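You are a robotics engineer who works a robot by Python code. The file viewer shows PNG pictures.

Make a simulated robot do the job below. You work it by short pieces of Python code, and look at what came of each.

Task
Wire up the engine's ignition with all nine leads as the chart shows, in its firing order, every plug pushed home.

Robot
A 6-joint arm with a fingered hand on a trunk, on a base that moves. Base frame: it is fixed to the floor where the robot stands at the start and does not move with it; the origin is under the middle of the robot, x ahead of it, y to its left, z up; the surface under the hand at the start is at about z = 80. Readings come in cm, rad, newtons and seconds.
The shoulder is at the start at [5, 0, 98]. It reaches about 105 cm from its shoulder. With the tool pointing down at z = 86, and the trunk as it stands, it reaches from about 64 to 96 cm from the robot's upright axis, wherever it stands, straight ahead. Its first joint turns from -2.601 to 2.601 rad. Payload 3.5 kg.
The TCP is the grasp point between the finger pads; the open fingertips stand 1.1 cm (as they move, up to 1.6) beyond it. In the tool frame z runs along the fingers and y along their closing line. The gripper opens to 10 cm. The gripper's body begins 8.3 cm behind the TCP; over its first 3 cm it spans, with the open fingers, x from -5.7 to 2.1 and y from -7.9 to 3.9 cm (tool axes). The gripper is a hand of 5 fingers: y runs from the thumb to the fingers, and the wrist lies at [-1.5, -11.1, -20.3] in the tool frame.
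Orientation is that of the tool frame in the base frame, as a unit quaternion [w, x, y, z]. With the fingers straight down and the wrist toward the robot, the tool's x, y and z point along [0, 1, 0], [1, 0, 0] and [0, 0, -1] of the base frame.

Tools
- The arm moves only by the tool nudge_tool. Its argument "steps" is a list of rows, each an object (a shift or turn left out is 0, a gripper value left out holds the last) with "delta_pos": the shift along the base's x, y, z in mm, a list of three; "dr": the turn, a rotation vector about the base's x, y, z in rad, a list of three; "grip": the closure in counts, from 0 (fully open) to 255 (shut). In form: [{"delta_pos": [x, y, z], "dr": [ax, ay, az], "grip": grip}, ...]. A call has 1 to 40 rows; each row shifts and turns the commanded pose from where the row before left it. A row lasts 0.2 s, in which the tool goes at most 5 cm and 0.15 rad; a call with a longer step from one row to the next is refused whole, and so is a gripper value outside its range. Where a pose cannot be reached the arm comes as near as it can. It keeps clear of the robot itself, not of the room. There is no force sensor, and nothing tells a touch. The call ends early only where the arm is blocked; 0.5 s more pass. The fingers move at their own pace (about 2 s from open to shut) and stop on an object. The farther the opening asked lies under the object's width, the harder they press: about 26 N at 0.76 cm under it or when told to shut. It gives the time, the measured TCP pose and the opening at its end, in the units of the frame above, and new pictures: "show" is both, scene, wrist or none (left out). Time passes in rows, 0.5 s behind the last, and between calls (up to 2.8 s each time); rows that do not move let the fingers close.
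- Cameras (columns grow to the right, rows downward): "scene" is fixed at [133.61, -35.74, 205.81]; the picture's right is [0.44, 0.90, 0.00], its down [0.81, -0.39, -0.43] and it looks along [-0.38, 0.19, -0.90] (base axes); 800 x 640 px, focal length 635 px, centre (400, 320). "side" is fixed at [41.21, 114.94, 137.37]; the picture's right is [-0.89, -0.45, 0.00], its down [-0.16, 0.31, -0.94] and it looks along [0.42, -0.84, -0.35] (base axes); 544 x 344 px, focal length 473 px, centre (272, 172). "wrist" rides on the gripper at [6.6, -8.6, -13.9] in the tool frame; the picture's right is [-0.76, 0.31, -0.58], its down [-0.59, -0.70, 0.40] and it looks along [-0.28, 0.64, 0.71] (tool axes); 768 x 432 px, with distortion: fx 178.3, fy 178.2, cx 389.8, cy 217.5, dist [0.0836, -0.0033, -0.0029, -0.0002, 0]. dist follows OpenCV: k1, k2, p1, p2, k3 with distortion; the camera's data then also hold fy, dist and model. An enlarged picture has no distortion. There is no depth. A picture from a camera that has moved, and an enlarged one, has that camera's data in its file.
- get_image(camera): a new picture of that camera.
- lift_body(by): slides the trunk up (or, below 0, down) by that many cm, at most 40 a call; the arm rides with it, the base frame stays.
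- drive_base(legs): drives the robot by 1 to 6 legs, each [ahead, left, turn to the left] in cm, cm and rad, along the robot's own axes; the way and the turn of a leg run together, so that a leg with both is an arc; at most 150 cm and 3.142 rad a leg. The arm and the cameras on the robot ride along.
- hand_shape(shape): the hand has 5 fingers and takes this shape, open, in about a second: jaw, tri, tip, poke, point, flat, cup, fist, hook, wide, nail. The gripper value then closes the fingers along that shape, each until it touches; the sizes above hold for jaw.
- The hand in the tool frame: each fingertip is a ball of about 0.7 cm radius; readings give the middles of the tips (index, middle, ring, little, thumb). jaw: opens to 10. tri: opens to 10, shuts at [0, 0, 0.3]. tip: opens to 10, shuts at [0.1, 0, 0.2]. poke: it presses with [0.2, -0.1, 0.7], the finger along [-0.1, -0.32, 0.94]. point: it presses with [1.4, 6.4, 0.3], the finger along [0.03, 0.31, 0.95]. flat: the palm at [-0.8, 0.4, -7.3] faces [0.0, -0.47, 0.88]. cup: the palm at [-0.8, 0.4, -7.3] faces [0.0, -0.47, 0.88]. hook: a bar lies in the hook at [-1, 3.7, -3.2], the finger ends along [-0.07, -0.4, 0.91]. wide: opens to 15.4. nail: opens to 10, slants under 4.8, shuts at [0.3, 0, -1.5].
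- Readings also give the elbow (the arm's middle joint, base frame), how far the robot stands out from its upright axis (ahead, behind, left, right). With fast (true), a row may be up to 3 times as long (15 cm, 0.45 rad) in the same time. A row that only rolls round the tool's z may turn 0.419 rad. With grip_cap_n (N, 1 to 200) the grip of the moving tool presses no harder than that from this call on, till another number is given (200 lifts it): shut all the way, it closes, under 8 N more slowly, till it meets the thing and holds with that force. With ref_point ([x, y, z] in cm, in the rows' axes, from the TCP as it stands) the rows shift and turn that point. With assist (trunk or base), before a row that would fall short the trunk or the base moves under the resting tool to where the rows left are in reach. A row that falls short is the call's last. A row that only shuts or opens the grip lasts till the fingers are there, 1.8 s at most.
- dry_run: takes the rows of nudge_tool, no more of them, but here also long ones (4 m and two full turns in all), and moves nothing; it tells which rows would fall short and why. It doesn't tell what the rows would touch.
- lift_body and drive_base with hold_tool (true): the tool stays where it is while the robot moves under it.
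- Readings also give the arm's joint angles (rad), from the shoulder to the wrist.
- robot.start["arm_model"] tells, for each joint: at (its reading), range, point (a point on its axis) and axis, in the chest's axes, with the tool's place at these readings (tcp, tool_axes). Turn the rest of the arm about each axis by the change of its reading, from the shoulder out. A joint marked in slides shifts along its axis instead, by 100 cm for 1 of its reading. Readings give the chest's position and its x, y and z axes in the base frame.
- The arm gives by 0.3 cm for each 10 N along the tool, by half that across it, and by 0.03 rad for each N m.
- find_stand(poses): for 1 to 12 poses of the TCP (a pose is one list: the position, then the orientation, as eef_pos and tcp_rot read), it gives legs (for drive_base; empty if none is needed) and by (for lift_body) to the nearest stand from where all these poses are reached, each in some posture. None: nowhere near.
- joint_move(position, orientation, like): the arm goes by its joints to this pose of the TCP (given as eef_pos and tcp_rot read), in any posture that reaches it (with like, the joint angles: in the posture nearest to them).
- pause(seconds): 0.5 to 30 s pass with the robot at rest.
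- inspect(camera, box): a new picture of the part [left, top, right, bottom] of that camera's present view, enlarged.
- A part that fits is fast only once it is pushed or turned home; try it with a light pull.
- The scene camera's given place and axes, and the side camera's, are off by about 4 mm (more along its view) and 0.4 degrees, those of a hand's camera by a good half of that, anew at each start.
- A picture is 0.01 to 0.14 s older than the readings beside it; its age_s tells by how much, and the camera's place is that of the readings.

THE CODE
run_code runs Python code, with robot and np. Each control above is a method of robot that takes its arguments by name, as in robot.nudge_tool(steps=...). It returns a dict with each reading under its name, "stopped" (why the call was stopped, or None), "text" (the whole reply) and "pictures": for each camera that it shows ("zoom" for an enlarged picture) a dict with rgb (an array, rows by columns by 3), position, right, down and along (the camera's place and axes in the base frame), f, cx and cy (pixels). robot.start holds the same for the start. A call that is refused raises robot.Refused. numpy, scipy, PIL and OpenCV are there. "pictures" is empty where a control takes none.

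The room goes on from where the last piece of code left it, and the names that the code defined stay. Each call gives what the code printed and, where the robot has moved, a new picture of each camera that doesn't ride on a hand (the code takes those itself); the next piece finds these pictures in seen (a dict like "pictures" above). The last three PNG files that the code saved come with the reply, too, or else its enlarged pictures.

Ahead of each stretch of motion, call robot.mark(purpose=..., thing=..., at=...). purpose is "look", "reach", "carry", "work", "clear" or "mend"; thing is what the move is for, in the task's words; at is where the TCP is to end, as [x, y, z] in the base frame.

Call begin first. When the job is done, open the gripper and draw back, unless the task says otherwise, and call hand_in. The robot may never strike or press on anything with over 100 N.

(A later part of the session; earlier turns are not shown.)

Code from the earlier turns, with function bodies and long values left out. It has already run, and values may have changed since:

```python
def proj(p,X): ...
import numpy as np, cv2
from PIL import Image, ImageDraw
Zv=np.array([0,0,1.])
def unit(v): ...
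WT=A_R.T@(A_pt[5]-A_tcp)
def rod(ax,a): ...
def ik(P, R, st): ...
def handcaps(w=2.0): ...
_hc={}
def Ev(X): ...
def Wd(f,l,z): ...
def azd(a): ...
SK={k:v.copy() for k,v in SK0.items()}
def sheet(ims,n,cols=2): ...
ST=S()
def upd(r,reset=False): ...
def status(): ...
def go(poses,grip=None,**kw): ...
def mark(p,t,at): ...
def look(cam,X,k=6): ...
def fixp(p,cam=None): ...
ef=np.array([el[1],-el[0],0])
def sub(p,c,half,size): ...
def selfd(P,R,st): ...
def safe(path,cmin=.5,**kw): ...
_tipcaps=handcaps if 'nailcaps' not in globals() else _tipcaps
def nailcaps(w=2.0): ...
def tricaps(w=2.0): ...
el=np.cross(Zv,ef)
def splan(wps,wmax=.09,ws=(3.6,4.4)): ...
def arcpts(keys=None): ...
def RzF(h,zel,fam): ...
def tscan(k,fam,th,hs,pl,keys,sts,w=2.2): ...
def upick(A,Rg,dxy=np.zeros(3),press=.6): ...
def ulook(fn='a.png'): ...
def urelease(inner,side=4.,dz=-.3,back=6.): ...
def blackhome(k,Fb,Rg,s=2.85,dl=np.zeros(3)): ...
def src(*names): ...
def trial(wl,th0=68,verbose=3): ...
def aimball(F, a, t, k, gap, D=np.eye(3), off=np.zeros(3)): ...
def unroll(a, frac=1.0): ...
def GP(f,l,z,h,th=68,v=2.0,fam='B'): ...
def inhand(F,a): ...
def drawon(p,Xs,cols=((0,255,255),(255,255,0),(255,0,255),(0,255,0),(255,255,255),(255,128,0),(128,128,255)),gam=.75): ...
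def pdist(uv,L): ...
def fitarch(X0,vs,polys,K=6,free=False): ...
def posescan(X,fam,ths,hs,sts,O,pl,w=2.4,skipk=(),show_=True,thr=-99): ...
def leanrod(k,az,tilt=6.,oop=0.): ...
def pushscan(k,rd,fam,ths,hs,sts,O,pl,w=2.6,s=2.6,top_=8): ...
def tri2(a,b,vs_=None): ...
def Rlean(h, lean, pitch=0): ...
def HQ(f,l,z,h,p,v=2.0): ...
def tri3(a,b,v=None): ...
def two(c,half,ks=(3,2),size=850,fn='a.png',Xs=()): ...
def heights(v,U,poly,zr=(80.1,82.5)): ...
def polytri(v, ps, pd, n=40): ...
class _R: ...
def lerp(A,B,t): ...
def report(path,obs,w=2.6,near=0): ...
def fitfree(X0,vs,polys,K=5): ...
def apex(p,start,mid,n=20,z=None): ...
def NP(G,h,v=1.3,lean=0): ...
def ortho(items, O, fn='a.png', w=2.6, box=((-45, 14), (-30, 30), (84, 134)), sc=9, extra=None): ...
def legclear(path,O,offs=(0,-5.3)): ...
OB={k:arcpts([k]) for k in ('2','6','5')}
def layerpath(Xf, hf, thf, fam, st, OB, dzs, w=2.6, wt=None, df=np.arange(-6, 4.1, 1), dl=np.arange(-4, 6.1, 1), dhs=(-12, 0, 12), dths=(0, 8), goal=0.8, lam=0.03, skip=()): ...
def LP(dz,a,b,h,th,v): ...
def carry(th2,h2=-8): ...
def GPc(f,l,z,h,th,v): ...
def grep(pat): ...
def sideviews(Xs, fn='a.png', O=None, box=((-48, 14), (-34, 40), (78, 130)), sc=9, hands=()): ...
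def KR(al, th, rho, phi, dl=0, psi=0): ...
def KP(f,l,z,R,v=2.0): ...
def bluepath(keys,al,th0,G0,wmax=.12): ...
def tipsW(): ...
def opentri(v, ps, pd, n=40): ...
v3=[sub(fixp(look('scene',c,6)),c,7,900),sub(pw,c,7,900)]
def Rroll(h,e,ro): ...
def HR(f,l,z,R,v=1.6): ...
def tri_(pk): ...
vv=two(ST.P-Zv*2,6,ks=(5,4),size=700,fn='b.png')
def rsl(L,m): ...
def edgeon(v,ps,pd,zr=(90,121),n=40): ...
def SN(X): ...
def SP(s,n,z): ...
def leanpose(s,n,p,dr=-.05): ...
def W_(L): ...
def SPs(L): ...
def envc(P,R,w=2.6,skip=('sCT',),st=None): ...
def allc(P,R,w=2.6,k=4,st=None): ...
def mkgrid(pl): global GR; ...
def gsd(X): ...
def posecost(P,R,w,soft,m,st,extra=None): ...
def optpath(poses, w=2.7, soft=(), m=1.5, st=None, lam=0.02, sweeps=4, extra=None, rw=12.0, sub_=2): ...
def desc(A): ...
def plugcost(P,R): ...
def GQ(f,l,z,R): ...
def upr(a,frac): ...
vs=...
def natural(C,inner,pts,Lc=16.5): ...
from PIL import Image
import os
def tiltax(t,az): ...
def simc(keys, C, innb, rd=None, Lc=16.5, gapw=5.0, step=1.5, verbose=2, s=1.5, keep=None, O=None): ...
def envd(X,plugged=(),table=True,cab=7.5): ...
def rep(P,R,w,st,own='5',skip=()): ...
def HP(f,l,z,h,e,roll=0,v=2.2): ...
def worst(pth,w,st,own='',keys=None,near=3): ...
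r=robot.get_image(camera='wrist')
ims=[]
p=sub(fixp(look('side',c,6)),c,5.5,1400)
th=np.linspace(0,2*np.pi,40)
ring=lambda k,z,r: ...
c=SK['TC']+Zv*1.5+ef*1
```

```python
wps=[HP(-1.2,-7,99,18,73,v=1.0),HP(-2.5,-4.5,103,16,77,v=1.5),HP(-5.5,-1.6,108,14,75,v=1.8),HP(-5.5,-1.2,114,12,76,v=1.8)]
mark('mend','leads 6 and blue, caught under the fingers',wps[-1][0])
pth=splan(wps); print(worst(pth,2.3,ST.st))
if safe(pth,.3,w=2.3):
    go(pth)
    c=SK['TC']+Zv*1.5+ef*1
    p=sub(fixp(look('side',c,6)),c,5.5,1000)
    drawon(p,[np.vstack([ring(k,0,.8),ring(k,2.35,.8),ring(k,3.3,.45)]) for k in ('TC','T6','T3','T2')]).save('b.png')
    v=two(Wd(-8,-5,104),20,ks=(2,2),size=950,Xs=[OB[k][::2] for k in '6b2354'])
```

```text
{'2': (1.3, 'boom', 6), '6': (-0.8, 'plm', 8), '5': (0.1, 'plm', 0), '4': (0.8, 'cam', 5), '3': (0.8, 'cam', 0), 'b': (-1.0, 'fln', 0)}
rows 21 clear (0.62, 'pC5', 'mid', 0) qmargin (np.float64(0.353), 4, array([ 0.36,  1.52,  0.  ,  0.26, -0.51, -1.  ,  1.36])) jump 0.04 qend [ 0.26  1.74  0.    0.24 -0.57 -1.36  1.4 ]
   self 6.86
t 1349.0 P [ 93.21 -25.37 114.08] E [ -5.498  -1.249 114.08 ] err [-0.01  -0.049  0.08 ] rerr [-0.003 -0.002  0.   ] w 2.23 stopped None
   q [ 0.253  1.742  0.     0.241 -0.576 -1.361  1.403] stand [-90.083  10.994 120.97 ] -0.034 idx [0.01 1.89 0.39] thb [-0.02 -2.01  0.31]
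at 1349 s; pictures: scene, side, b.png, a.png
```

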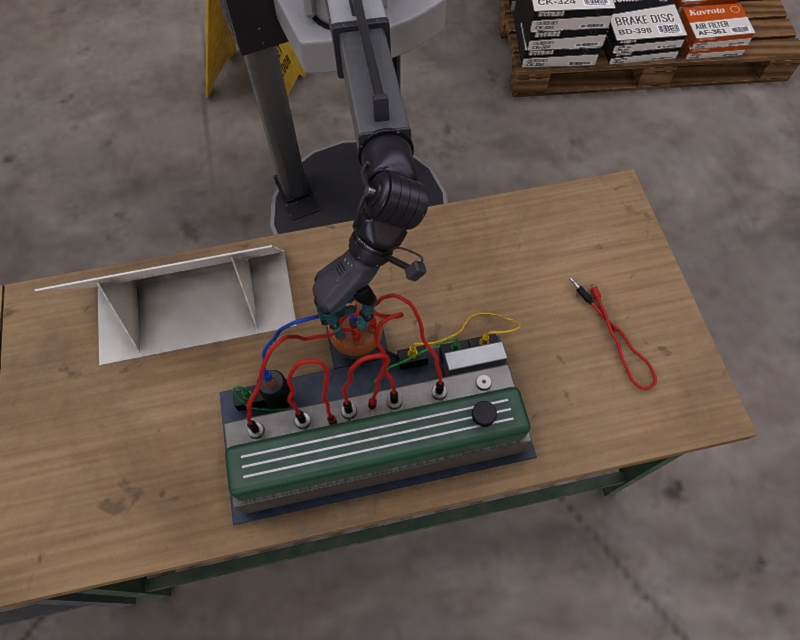

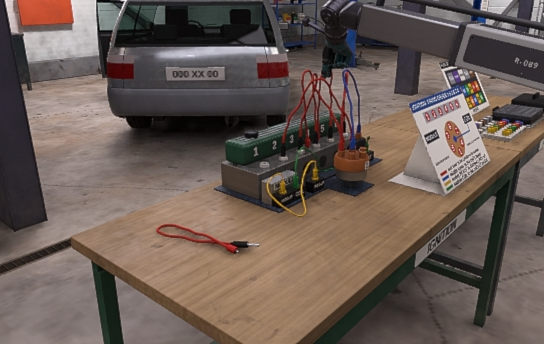

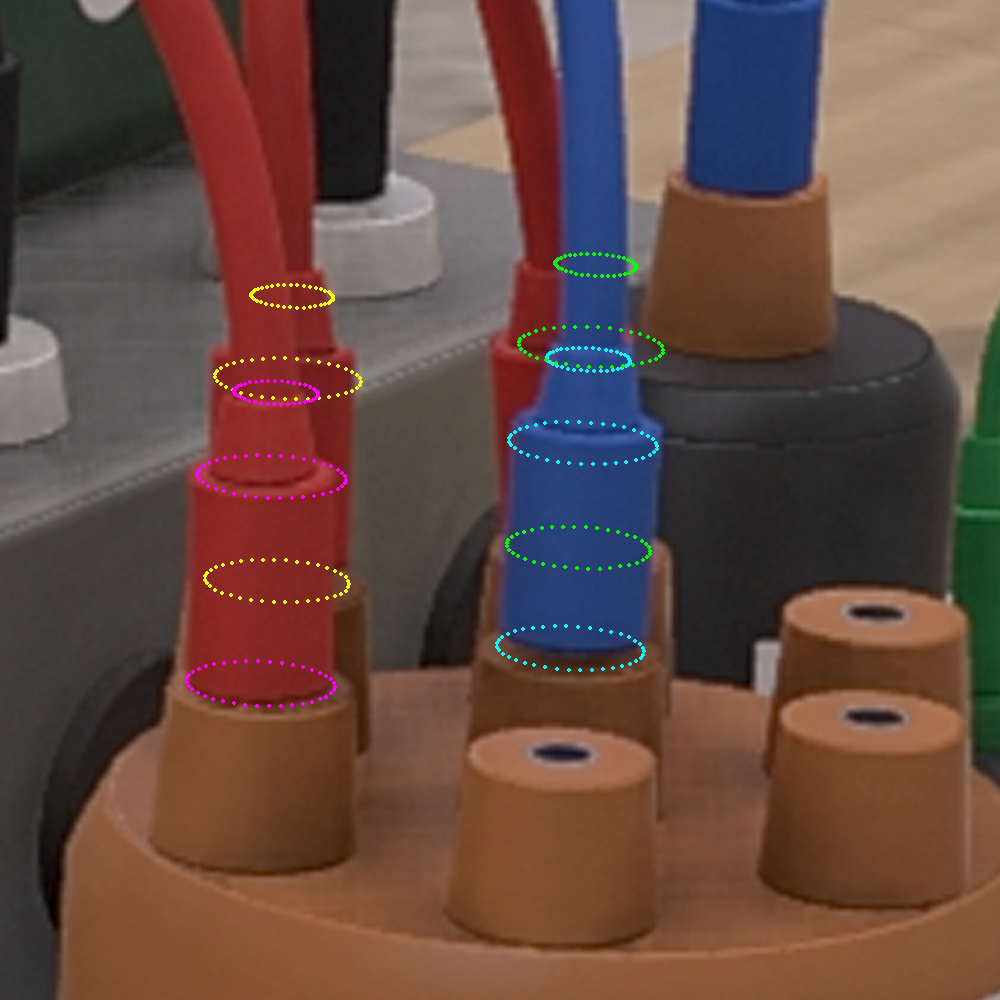

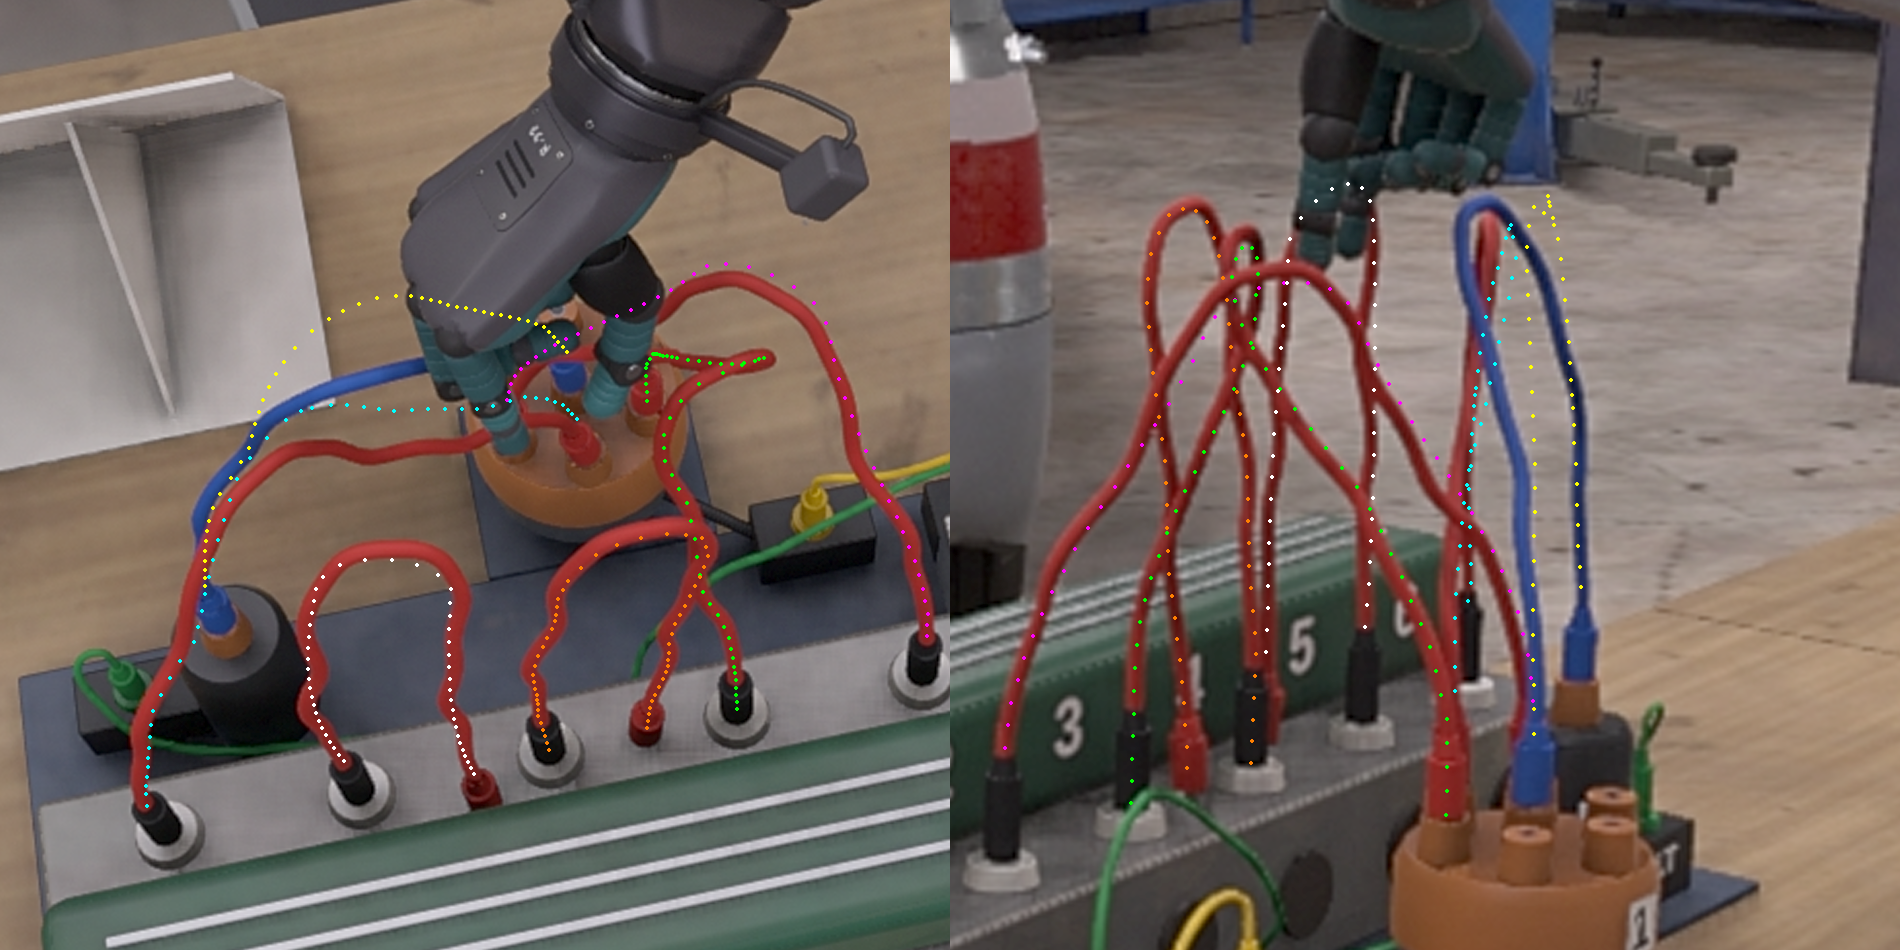

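```python
a=robot.inspect(camera='scene',box=[230,270,470,460]); b=robot.inspect(camera='side',box=[260,55,400,195])
Image.fromarray(a['pictures']['zoom']['rgb']).save('a.png'); Image.fromarray(b['pictures']['zoom']['rgb']).save('b.png')
# old pictures kept in the session?
def findpics(o,name,d=0,out=None):
    if isinstance(o,dict):
        if 'rgb' in o and 'position' in o: out.append((name,o)); return
        if d<2:
            for k,v_ in list(o.items())[:30]: findpics(v_,'%s[%r]'%(name,k),d+1,out)
    elif isinstance(o,(list,tuple)) and d<2 and len(o)<30:
        for i,v_ in enumerate(o): findpics(v_,'%s[%d]'%(name,i),d+1,out)
out=[]
for k,v_ in list(globals().items()):
    if not k.startswith('__') and k!='out': findpics(v_,k,0,out)
for n,o in out:
    try:
        u,w_=proj(o,SK['T6']+Zv)[0]; H,W=o['rgb'].shape[:2]; d=np.linalg.norm(np.array(o['position'])-SK['T6'])
        if 0<u<W and 0<w_<H and o['f']/d>12: print(n,o.get('cam'),round(o['f']/d,1),(H,W))
    except Exception as e: pass
print(sorted(f for f in os.listdir('.') if not f.startswith('lib')))
```

```text
a['pictures']['zoom'] None 17.1 (640, 800)
p side 88.5 (1000, 1000)
Z['sc1'] None 30.9 (640, 800)
Z['sd1'] None 18.9 (344, 544)
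T0[4] None 20.6 (640, 800)
v[0] scene 21.2 (950, 950)
v[1] side 23.9 (950, 950)
vs[0] scene 23.8 (950, 950)
vs[1] side 26.5 (950, 950)
pw wrist 14.7 (435, 768)
v3[0] scene 64.3 (900, 900)
v3[1] wrist 51.7 (900, 900)
v6[0] scene 27.4 (950, 950)
vw wrist 16.5 (900, 900)
vws[0] wrist 18.0 (950, 950)
vsw[0] scene 26.9 (900, 900)
vsw[1] wrist 16.5 (900, 900)
['.link', '.mark', '.new', '.shown', 'a.png', 'b.png', 'c.png', 'd.png', 'now.json', 'pics', 'printed.txt', 's.png', 's1.png', 's2.png', 's3.png', 'scene.png', 'side.png']
at 1349 s; pictures: a.png, b.png
```

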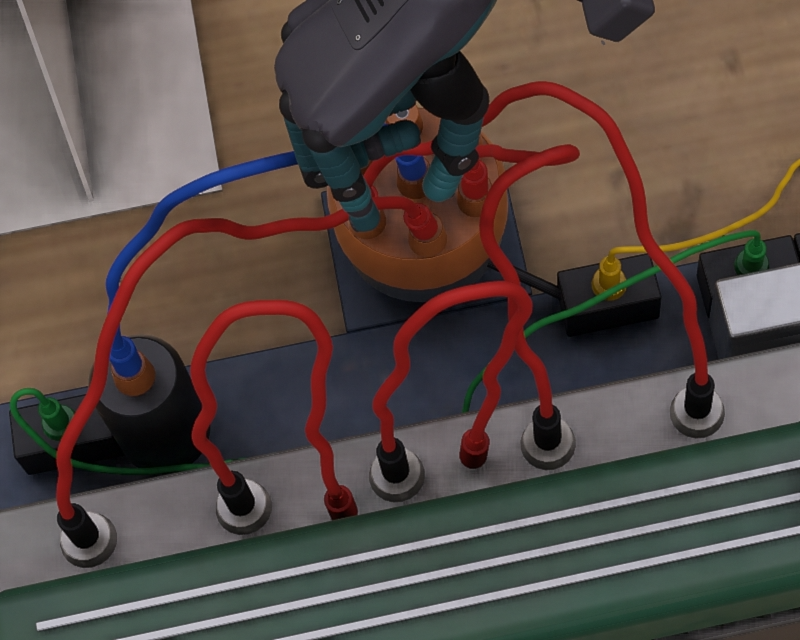

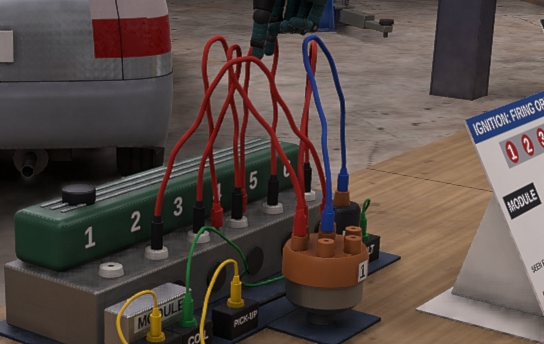

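```python
print(a['text'][:400])
c=SK['TC']+Zv*1.5+ef*1
RG=[np.vstack([ring(k,0,.8),ring(k,2.35,.8),ring(k,3.3,.45)])[::2] for k in ('TC','T6','T3','T2')]
ims=[drawon(sub(q,c,5,620),RG) for q in (vs[1],v[1])]+[drawon(sub(q,c,5,620),RG) for q in (vs[0],v3[0],v[0])]
sheet(ims,'a.png',3)
```

```text
3.33 times; it has an f, cx and cy of its own
at 1349 s; pictures: a.png
```

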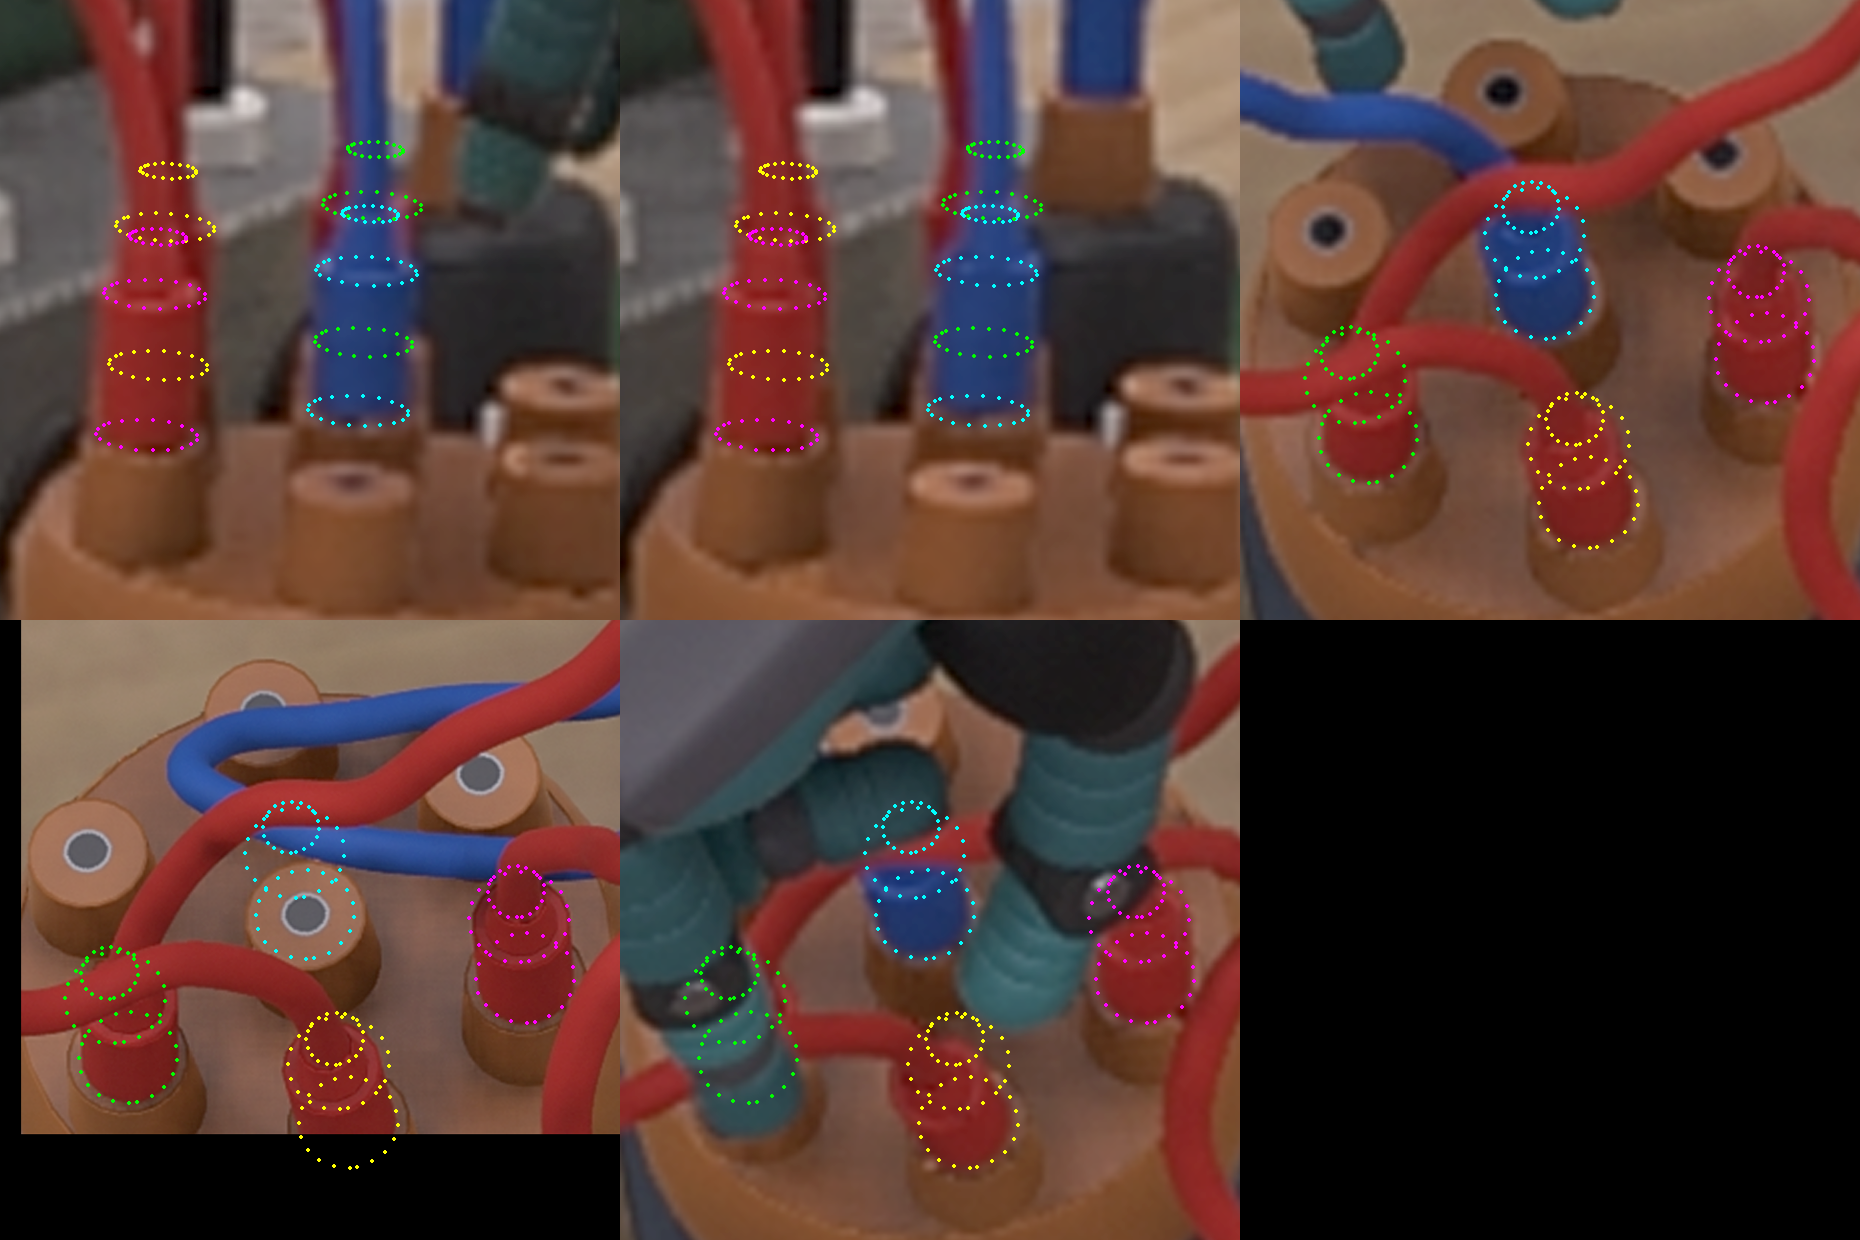

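```python
upd(robot.pause(seconds=3)); status()
c=SK['TC']+Zv*1.5+ef*1
RG=[np.vstack([ring(k,0,.8),ring(k,2.35,.8),ring(k,3.3,.45)]) for k in ('TC','T6','T3','T2')]
v=two(c,5.5,ks=(6,6),size=950,Xs=RG)
p=sub(look('wrist',c,4),c,6,950); drawon(p,RG).save('b.png')
```

```text
t 1352.0 P [ 93.21 -25.37 114.07] E [ -5.498  -1.249 114.07 ] err [-0.01  -0.049  0.07 ] rerr [-0.005 -0.002  0.   ] w 2.23 stopped None
   q [ 0.253  1.742  0.     0.241 -0.576 -1.361  1.403] stand [-90.083  10.994 120.97 ] -0.034 idx [0.01 1.89 0.39] thb [-0.02 -2.01  0.31]
Traceback (most recent call last):
  File "code613", line 5, in <module>
    p=sub(look('wrist',c,4),c,6,950); drawon(p,RG).save('b.png')
TypeError: 'NoneType' object is not subscriptable
at 1352 s; pictures: scene, side, a.png
```

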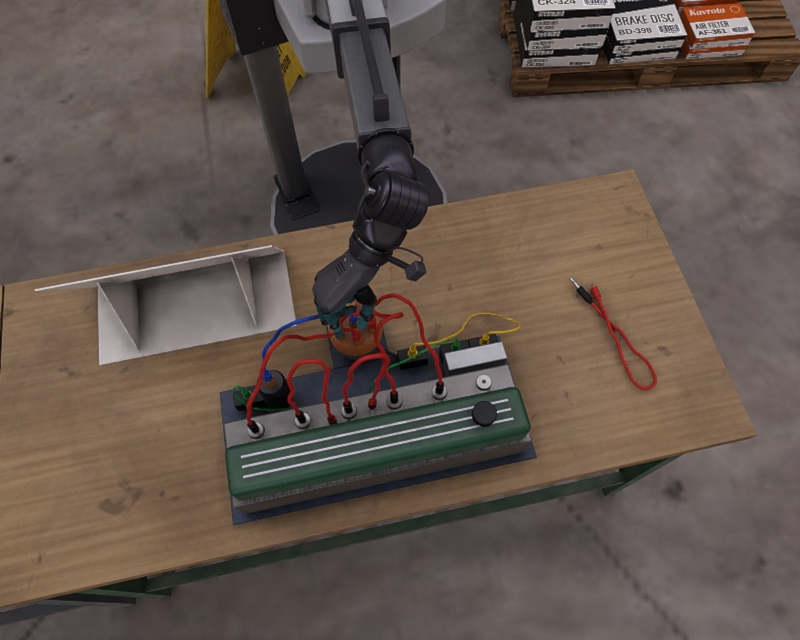

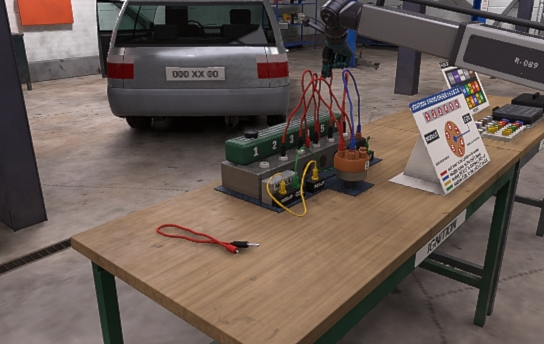

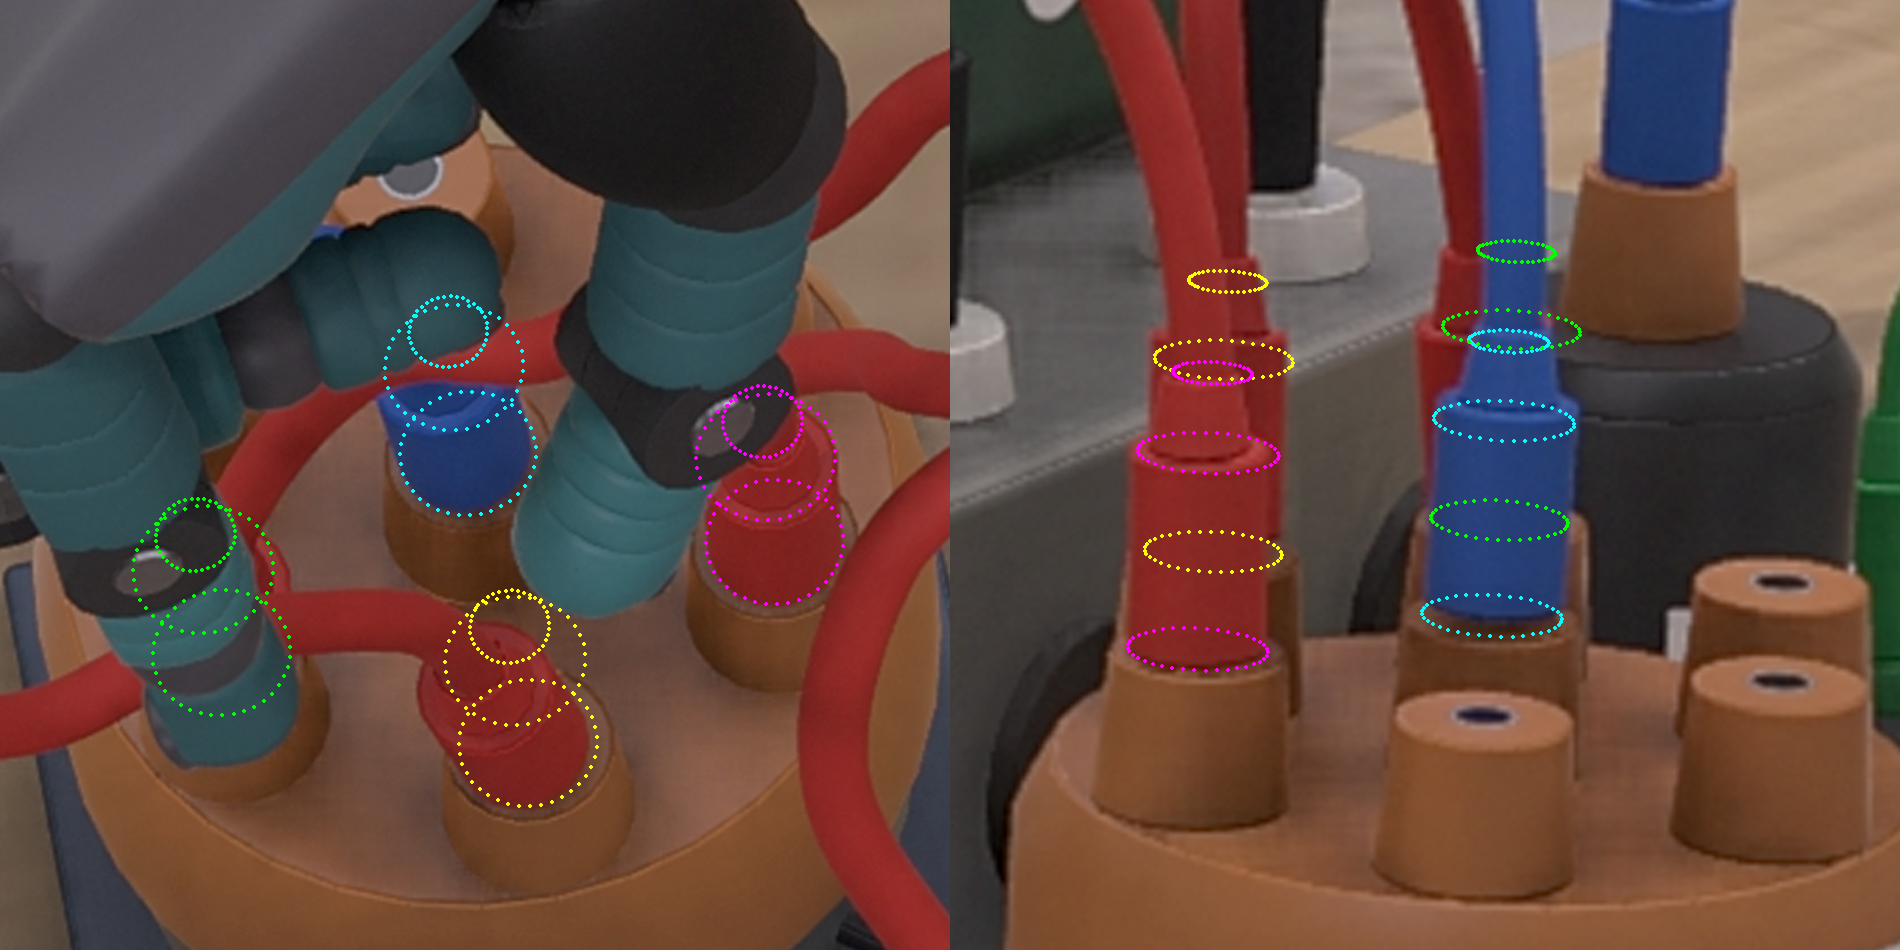

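```python
FD=unit([.03,.31,.95]); FP=np.array([1.4,6.4,.3])-.7*FD
def Rpoint(az,e,roll=0):
    # finger toward az at elevation e; roll 0: tool x in the vertical plane, curled fingers beneath
    d=azd(az)*np.cos(np.radians(e))-Zv*np.sin(np.radians(e)); u=unit(Zv-d*d[2]); xt=unit(np.array([1.,0,0])-FD*FD[0])
    return rod(d,np.radians(roll))@np.stack([d,u,np.cross(d,u)],1)@np.stack([FD,xt,np.cross(FD,xt)],1).T
for az,e,ro in ((-30,45,0),(-30,55,0),(-30,45,20),(-30,45,-20)):
    R=Rpoint(az,e,ro); B=SK['T6']+Zv*3.1+azd(az+180)*1.15; P=B-R@FP
    print(az,e,ro,'TCP',Ev(P)[0].round(1),'W',Ev(P+R@WT)[0].round(1),'cam',Ev(P+R@[6.6,-8.6,-13.9])[0].round(1),'midPIP',Ev(P+R@[-1.2,3.3,-3.1])[0].round(1),'thumb',Ev(P+R@[0,-2,-1.6])[0].round(1),[q[3:].round(2) for q in ik(P,R,ST.st)],round(selfd(P,R,ST.st),1))
src('setshape','upd','handcaps','opentri')
```

```text
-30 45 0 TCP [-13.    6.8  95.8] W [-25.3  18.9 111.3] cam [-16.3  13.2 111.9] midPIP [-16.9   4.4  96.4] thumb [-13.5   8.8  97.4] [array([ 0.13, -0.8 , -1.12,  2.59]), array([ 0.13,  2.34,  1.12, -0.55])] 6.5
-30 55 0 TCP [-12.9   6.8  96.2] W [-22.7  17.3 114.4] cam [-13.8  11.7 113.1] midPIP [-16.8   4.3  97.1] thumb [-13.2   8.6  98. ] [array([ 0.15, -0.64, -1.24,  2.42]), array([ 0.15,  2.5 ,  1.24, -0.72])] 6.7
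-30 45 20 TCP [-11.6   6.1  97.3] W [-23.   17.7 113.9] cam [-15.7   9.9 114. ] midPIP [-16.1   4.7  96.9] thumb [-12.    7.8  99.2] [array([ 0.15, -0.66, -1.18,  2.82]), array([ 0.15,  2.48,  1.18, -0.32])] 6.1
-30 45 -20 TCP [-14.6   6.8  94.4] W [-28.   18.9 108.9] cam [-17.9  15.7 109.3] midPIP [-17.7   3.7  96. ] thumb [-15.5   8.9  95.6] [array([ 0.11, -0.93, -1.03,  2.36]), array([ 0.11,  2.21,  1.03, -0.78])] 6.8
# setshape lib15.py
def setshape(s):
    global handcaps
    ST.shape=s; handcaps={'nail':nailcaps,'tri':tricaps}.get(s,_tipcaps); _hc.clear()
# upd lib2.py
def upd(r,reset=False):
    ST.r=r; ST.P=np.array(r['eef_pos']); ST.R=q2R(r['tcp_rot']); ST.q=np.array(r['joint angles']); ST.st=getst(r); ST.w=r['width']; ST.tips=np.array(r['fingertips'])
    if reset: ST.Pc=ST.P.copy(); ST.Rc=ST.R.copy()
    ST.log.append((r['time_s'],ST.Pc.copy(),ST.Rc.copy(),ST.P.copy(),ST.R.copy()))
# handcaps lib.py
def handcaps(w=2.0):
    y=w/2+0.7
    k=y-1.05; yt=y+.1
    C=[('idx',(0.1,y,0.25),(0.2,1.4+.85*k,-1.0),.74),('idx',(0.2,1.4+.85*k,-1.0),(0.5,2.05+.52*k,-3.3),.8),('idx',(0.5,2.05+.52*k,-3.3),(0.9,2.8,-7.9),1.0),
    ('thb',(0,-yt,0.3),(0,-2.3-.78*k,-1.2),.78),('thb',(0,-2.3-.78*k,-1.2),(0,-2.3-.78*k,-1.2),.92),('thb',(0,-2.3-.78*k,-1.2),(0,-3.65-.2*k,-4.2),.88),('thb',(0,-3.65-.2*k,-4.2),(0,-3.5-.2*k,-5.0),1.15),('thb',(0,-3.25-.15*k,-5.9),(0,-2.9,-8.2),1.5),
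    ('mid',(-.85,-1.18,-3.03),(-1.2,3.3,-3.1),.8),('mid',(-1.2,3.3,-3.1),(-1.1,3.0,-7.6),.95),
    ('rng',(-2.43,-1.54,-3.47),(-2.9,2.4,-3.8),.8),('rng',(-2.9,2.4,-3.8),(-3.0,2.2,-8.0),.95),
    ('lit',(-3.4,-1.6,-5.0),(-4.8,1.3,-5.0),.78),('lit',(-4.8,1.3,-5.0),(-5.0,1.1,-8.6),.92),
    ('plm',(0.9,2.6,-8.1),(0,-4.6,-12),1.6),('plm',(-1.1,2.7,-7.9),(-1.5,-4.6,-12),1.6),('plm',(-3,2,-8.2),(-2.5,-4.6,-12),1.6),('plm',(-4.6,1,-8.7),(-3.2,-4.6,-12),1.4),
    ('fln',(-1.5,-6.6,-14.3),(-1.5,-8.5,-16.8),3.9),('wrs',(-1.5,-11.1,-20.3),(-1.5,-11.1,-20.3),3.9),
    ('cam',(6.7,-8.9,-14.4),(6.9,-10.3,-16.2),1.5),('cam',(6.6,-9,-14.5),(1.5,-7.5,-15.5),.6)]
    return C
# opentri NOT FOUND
at 1352 s; pictures: none, as the robot has not moved
```

```python
Rp=Rpoint(-30,47,-8); dF=Rp@FD
Bs=SK['T6']+Zv*3.1+azd(150)*1.15-dF*9.5+Zv*0
Ps=Bs-Rp@FP; print(Ev(Bs),Ev(Ps))
mark('mend','red plug in tower 6, levered loose',Ps)
wps=[HP(-11,.5,115.5,10,72,v=2.5),HP(-19,3.5,113.5,4,60,v=2.5),(Ps,Rp,2.2)]
pth=splan(wps); print(worst(pth,2.3,ST.st))
if safe(pth,.5,w=2.3):
    go(pth)
    r=robot.hand_shape(shape='point'); upd(r); status(); print(ST.tips.round(2))
    v=two(Wd(-17,3,102),17,ks=(2,2),size=950,Xs=[OB[k][::2] for k in '6b23']+[ST.P+ST.tips@ST.R.T])
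```

```text
[[-19.781   3.822 102.551]] [[-19.222  10.136 102.262]]
{'2': (2.3, 'thb', 6), '6': (5.7, 'mid', 0), '5': (5.2, 'idx', 0), '4': (4.8, 'idx', 0), '3': (1.4, 'thb', 0), 'b': (2.6, 'rng', 3)}
rows 20 clear (5.64, 'pT3', 'idx', 15) qmargin (np.float64(0.306), 12, array([ 0.09,  1.63,  0.  ,  0.06, -0.74, -1.25,  2.1 ])) jump 0.11 qend [ 0.02  1.52  0.    0.07 -0.79 -1.24  2.43]
   self 6.67
t 1356.0 P [ 82.57 -10.85 102.49] E [-19.241  10.377 102.49 ] err [0.038 0.239 0.228] rerr [-0.001  0.002 -0.   ] w 2.23 stopped None
   q [ 0.016  1.517  0.     0.066 -0.792 -1.243  2.428] stand [-90.124  11.035 120.97 ] -0.034 idx [0.01 1.89 0.39] thb [-0.02 -2.01  0.31]
t 1357.6 P [ 82.57 -10.85 102.51] E [-19.241  10.377 102.51 ] err [0.038 0.239 0.248] rerr [0.003 0.003 0.001] w 0.0 stopped None
   q [ 0.016  1.517  0.     0.066 -0.791 -1.244  2.426] stand [-90.124  11.035 120.97 ] -0.034 idx [ 1.35  6.43 -0.31] thb [ 1.86  3.05 -2.29]
[[ 1.35  6.43 -0.31]
 [-0.91 -1.92 -4.28]
 [-2.39 -2.02 -4.33]
 [-3.57 -1.84 -4.67]
 [ 1.86  3.05 -2.29]]
at 1358 s; pictures: scene, side, a.png
```

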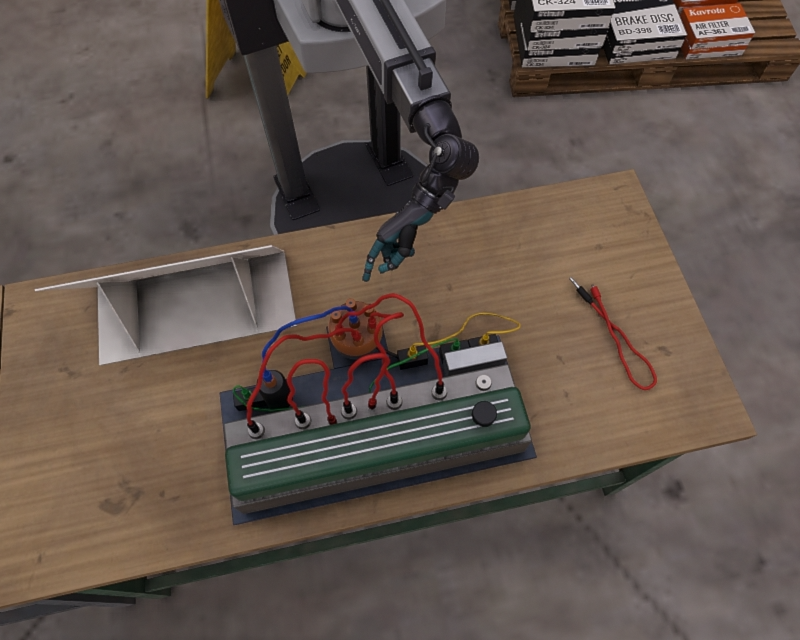

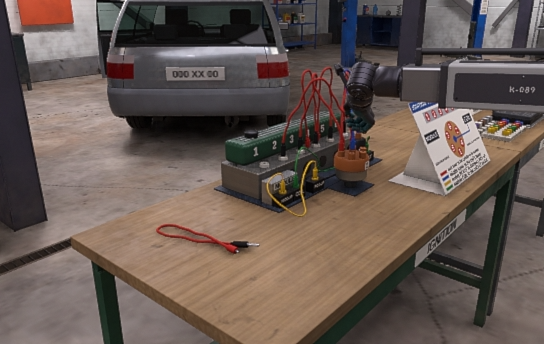

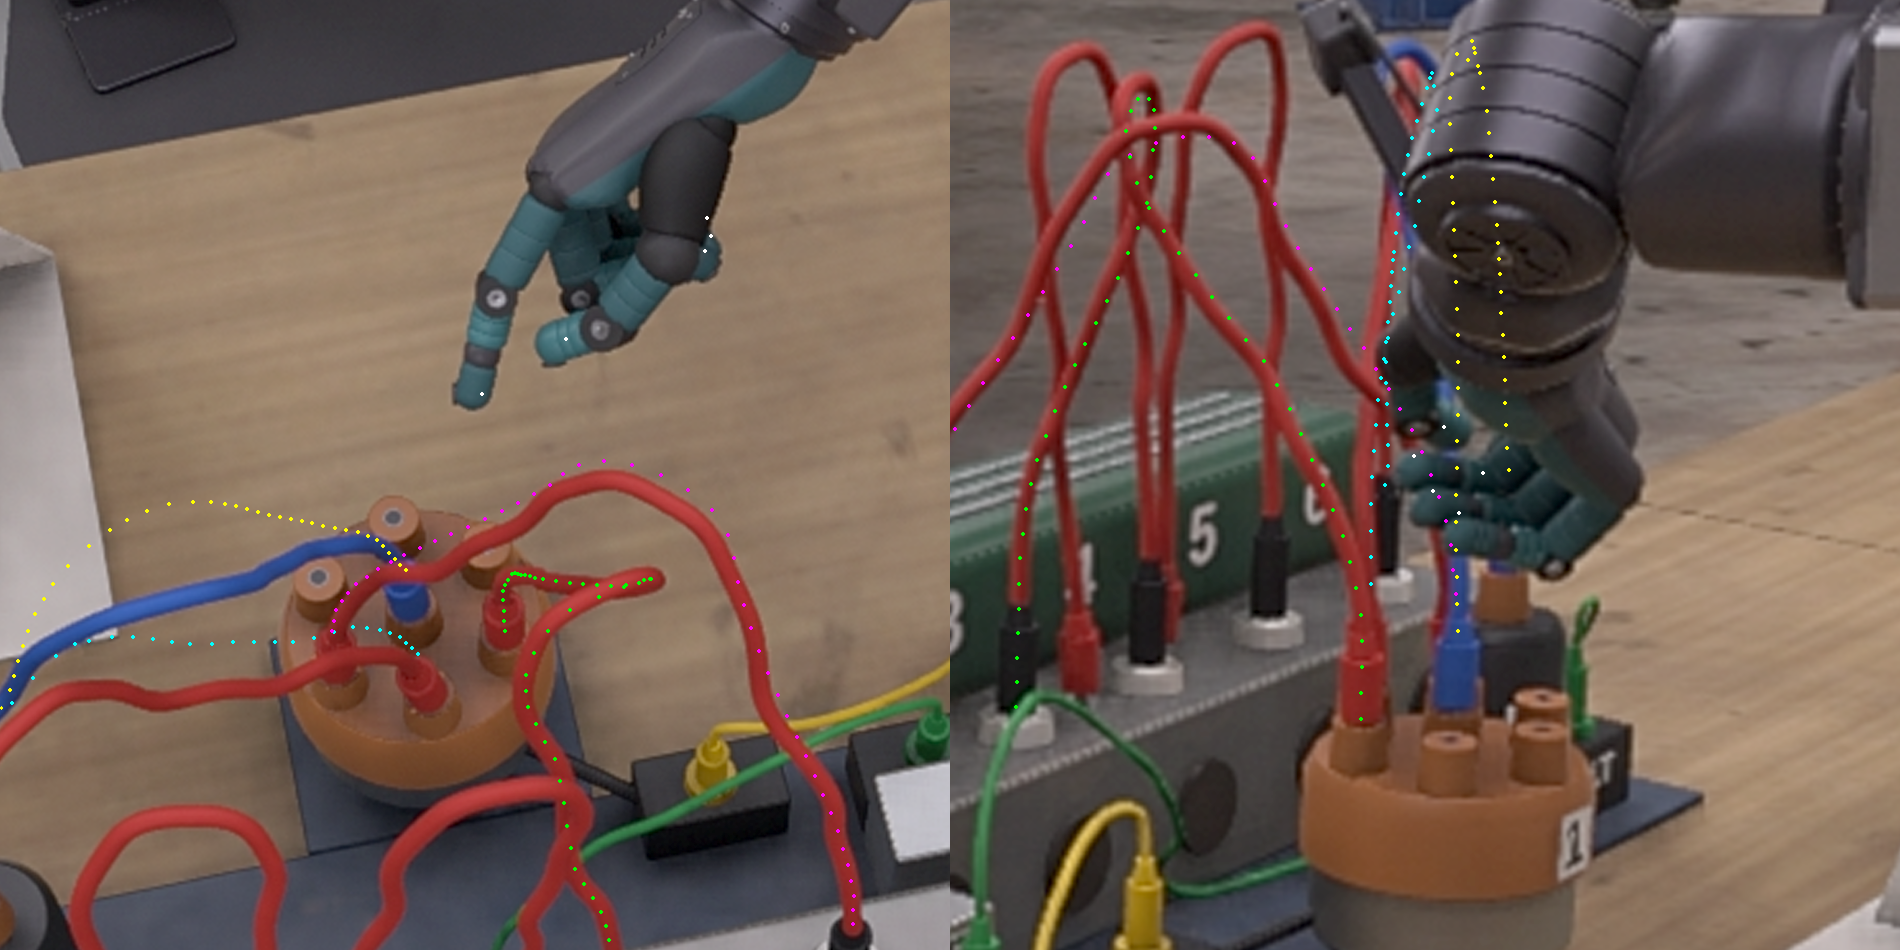

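```python
def pointcaps(w=0):
    T=_tipcaps(2.0)
    C=[('idx',(1.35,6.43,-.31),(1.3,6.05,-1.6),.72),('idx',(1.3,6.05,-1.6),(1.15,5.2,-3.9),.8),('idx',(1.15,5.2,-3.9),(.9,2.8,-7.9),1.0),
    ('thb',(1.86,3.05,-2.29),(1.8,1.4,-2.3),.76),('thb',(1.8,1.4,-2.3),(1.8,1.4,-2.3),.92),('thb',(1.8,1.4,-2.3),(1.4,-1.3,-4.2),.9),('thb',(1.4,-1.3,-4.2),(1.3,-1.5,-4.8),1.15),('thb',(1.1,-1.8,-5.7),(.3,-2.9,-8.2),1.5),
    ('mid',(-.91,-1.92,-4.28),(-1,-.3,-3.2),.78),('mid',(-1,-.3,-3.2),(-1.1,2.2,-3.2),.82),('mid',(-1.1,2.2,-3.2),(-1.1,3.0,-7.6),.95),
    ('rng',(-2.39,-2.02,-4.33),(-2.8,1.6,-3.7),.82),('rng',(-2.8,1.6,-3.7),(-3.0,2.2,-8.0),.95),
    ('lit',(-3.57,-1.84,-4.67),(-4.8,1.3,-5.0),.8),('lit',(-4.8,1.3,-5.0),(-5.0,1.1,-8.6),.92)]
    return C+[c for c in T if c[0] in('plm','fln','wrs','cam')]
def setshape(s):
    global handcaps
    ST.shape=s; handcaps={'nail':nailcaps,'tri':tricaps,'point':pointcaps}.get(s,_tipcaps); _hc.clear()
setshape('point')
def drawhand(p,P=None,R=None,Xs=()):
    P=ST.P if P is None else P; R=ST.R if R is None else R
    im=drawon(p,Xs); dr=ImageDraw.Draw(im)
    for n,a_,b_,r_ in handcaps(2.0):
        if n in('fln','wrs','cam','plm'): continue
        for q in (a_,b_):
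            X=P+R@np.array(q); u,w_=proj(p,X)[0]; rr=r_*p['f']/((X-p['position'])@p['along']); dr.ellipse([u-rr,w_-rr,u+rr,w_+rr],outline={'idx':(255,255,0),'thb':(255,0,255)}.get(n,(0,255,0)))
    return im
c=ST.P+ST.R@[0,1.5,-4]
vv=[sub(fixp(look(cn,c,4)),c,8,620) for cn in ('scene','side')]+[sub(look('wrist',c,1.5),c,7,620)]
sheet([drawhand(p) for p in vv],'a.png',3)
```

```text
Traceback (most recent call last):
  File "code616", line 22, in <module>
    vv=[sub(fixp(look(cn,c,4)),c,8,620) for cn in ('scene','side')]+[sub(look('wrist',c,1.5),c,7,620)]
                                                                     ~~~^^^^^^^^^^^^^^^^^^^^^^^^^^^^^
TypeError: 'NoneType' object is not subscriptable
at 1358 s; pictures: 2811_zoom.png, 2812_zoom.png
```

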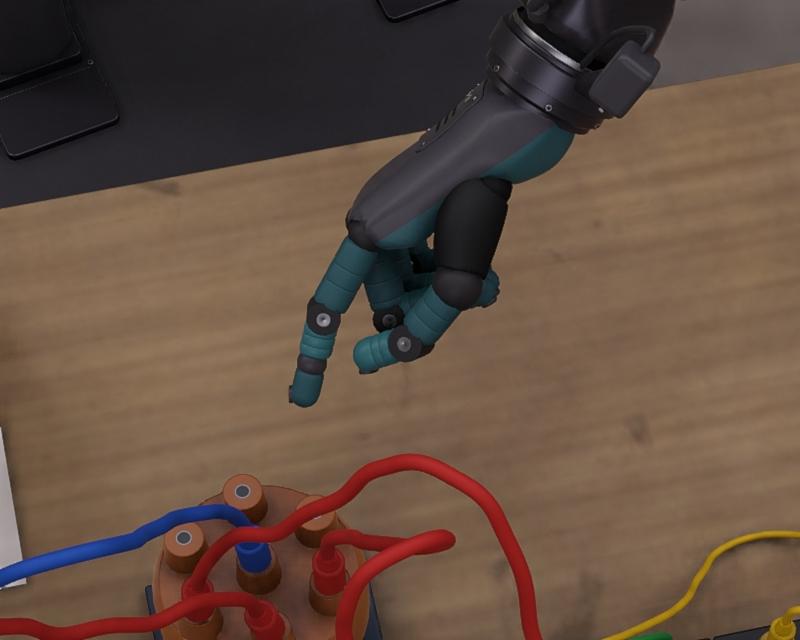

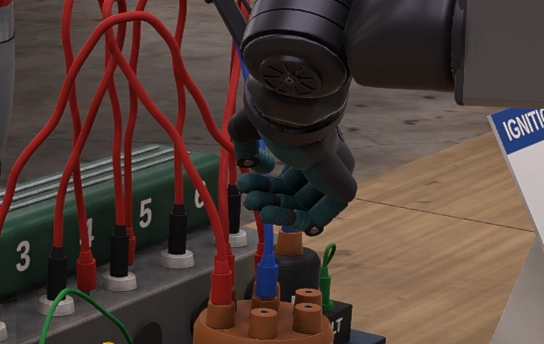

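```python
src('look','views','fixp','sub')
c=ST.P+ST.R@[0,1.5,-4]
vv=[sub(fixp(look(cn,c,4)),c,8,800) for cn in ('scene','side')]
sheet([drawhand(p) for p in vv],'a.png',2)
```

```text
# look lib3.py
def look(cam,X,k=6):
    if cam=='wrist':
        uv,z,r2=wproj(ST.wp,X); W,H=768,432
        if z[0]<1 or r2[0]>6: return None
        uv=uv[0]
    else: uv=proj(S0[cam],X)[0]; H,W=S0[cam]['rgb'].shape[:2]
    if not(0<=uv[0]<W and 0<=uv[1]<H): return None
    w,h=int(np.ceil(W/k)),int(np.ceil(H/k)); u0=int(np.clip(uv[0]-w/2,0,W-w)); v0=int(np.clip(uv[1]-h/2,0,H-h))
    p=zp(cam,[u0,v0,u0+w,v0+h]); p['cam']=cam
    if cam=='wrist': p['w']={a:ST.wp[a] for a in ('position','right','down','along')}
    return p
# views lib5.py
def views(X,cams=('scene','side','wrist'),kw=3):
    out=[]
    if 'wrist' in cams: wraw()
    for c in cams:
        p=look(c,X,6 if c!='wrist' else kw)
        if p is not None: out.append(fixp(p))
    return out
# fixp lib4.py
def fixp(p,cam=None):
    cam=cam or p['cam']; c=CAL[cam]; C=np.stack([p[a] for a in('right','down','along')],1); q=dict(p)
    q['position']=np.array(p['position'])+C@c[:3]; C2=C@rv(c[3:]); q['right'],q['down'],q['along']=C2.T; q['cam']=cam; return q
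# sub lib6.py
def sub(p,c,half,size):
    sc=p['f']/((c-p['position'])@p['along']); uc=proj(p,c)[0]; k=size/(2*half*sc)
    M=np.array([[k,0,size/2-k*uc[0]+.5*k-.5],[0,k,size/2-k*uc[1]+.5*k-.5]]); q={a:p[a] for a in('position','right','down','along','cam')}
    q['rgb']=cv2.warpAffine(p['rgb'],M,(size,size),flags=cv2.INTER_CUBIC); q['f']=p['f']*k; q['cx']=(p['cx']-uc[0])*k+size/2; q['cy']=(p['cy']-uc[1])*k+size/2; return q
at 1358 s; pictures: a.png
```

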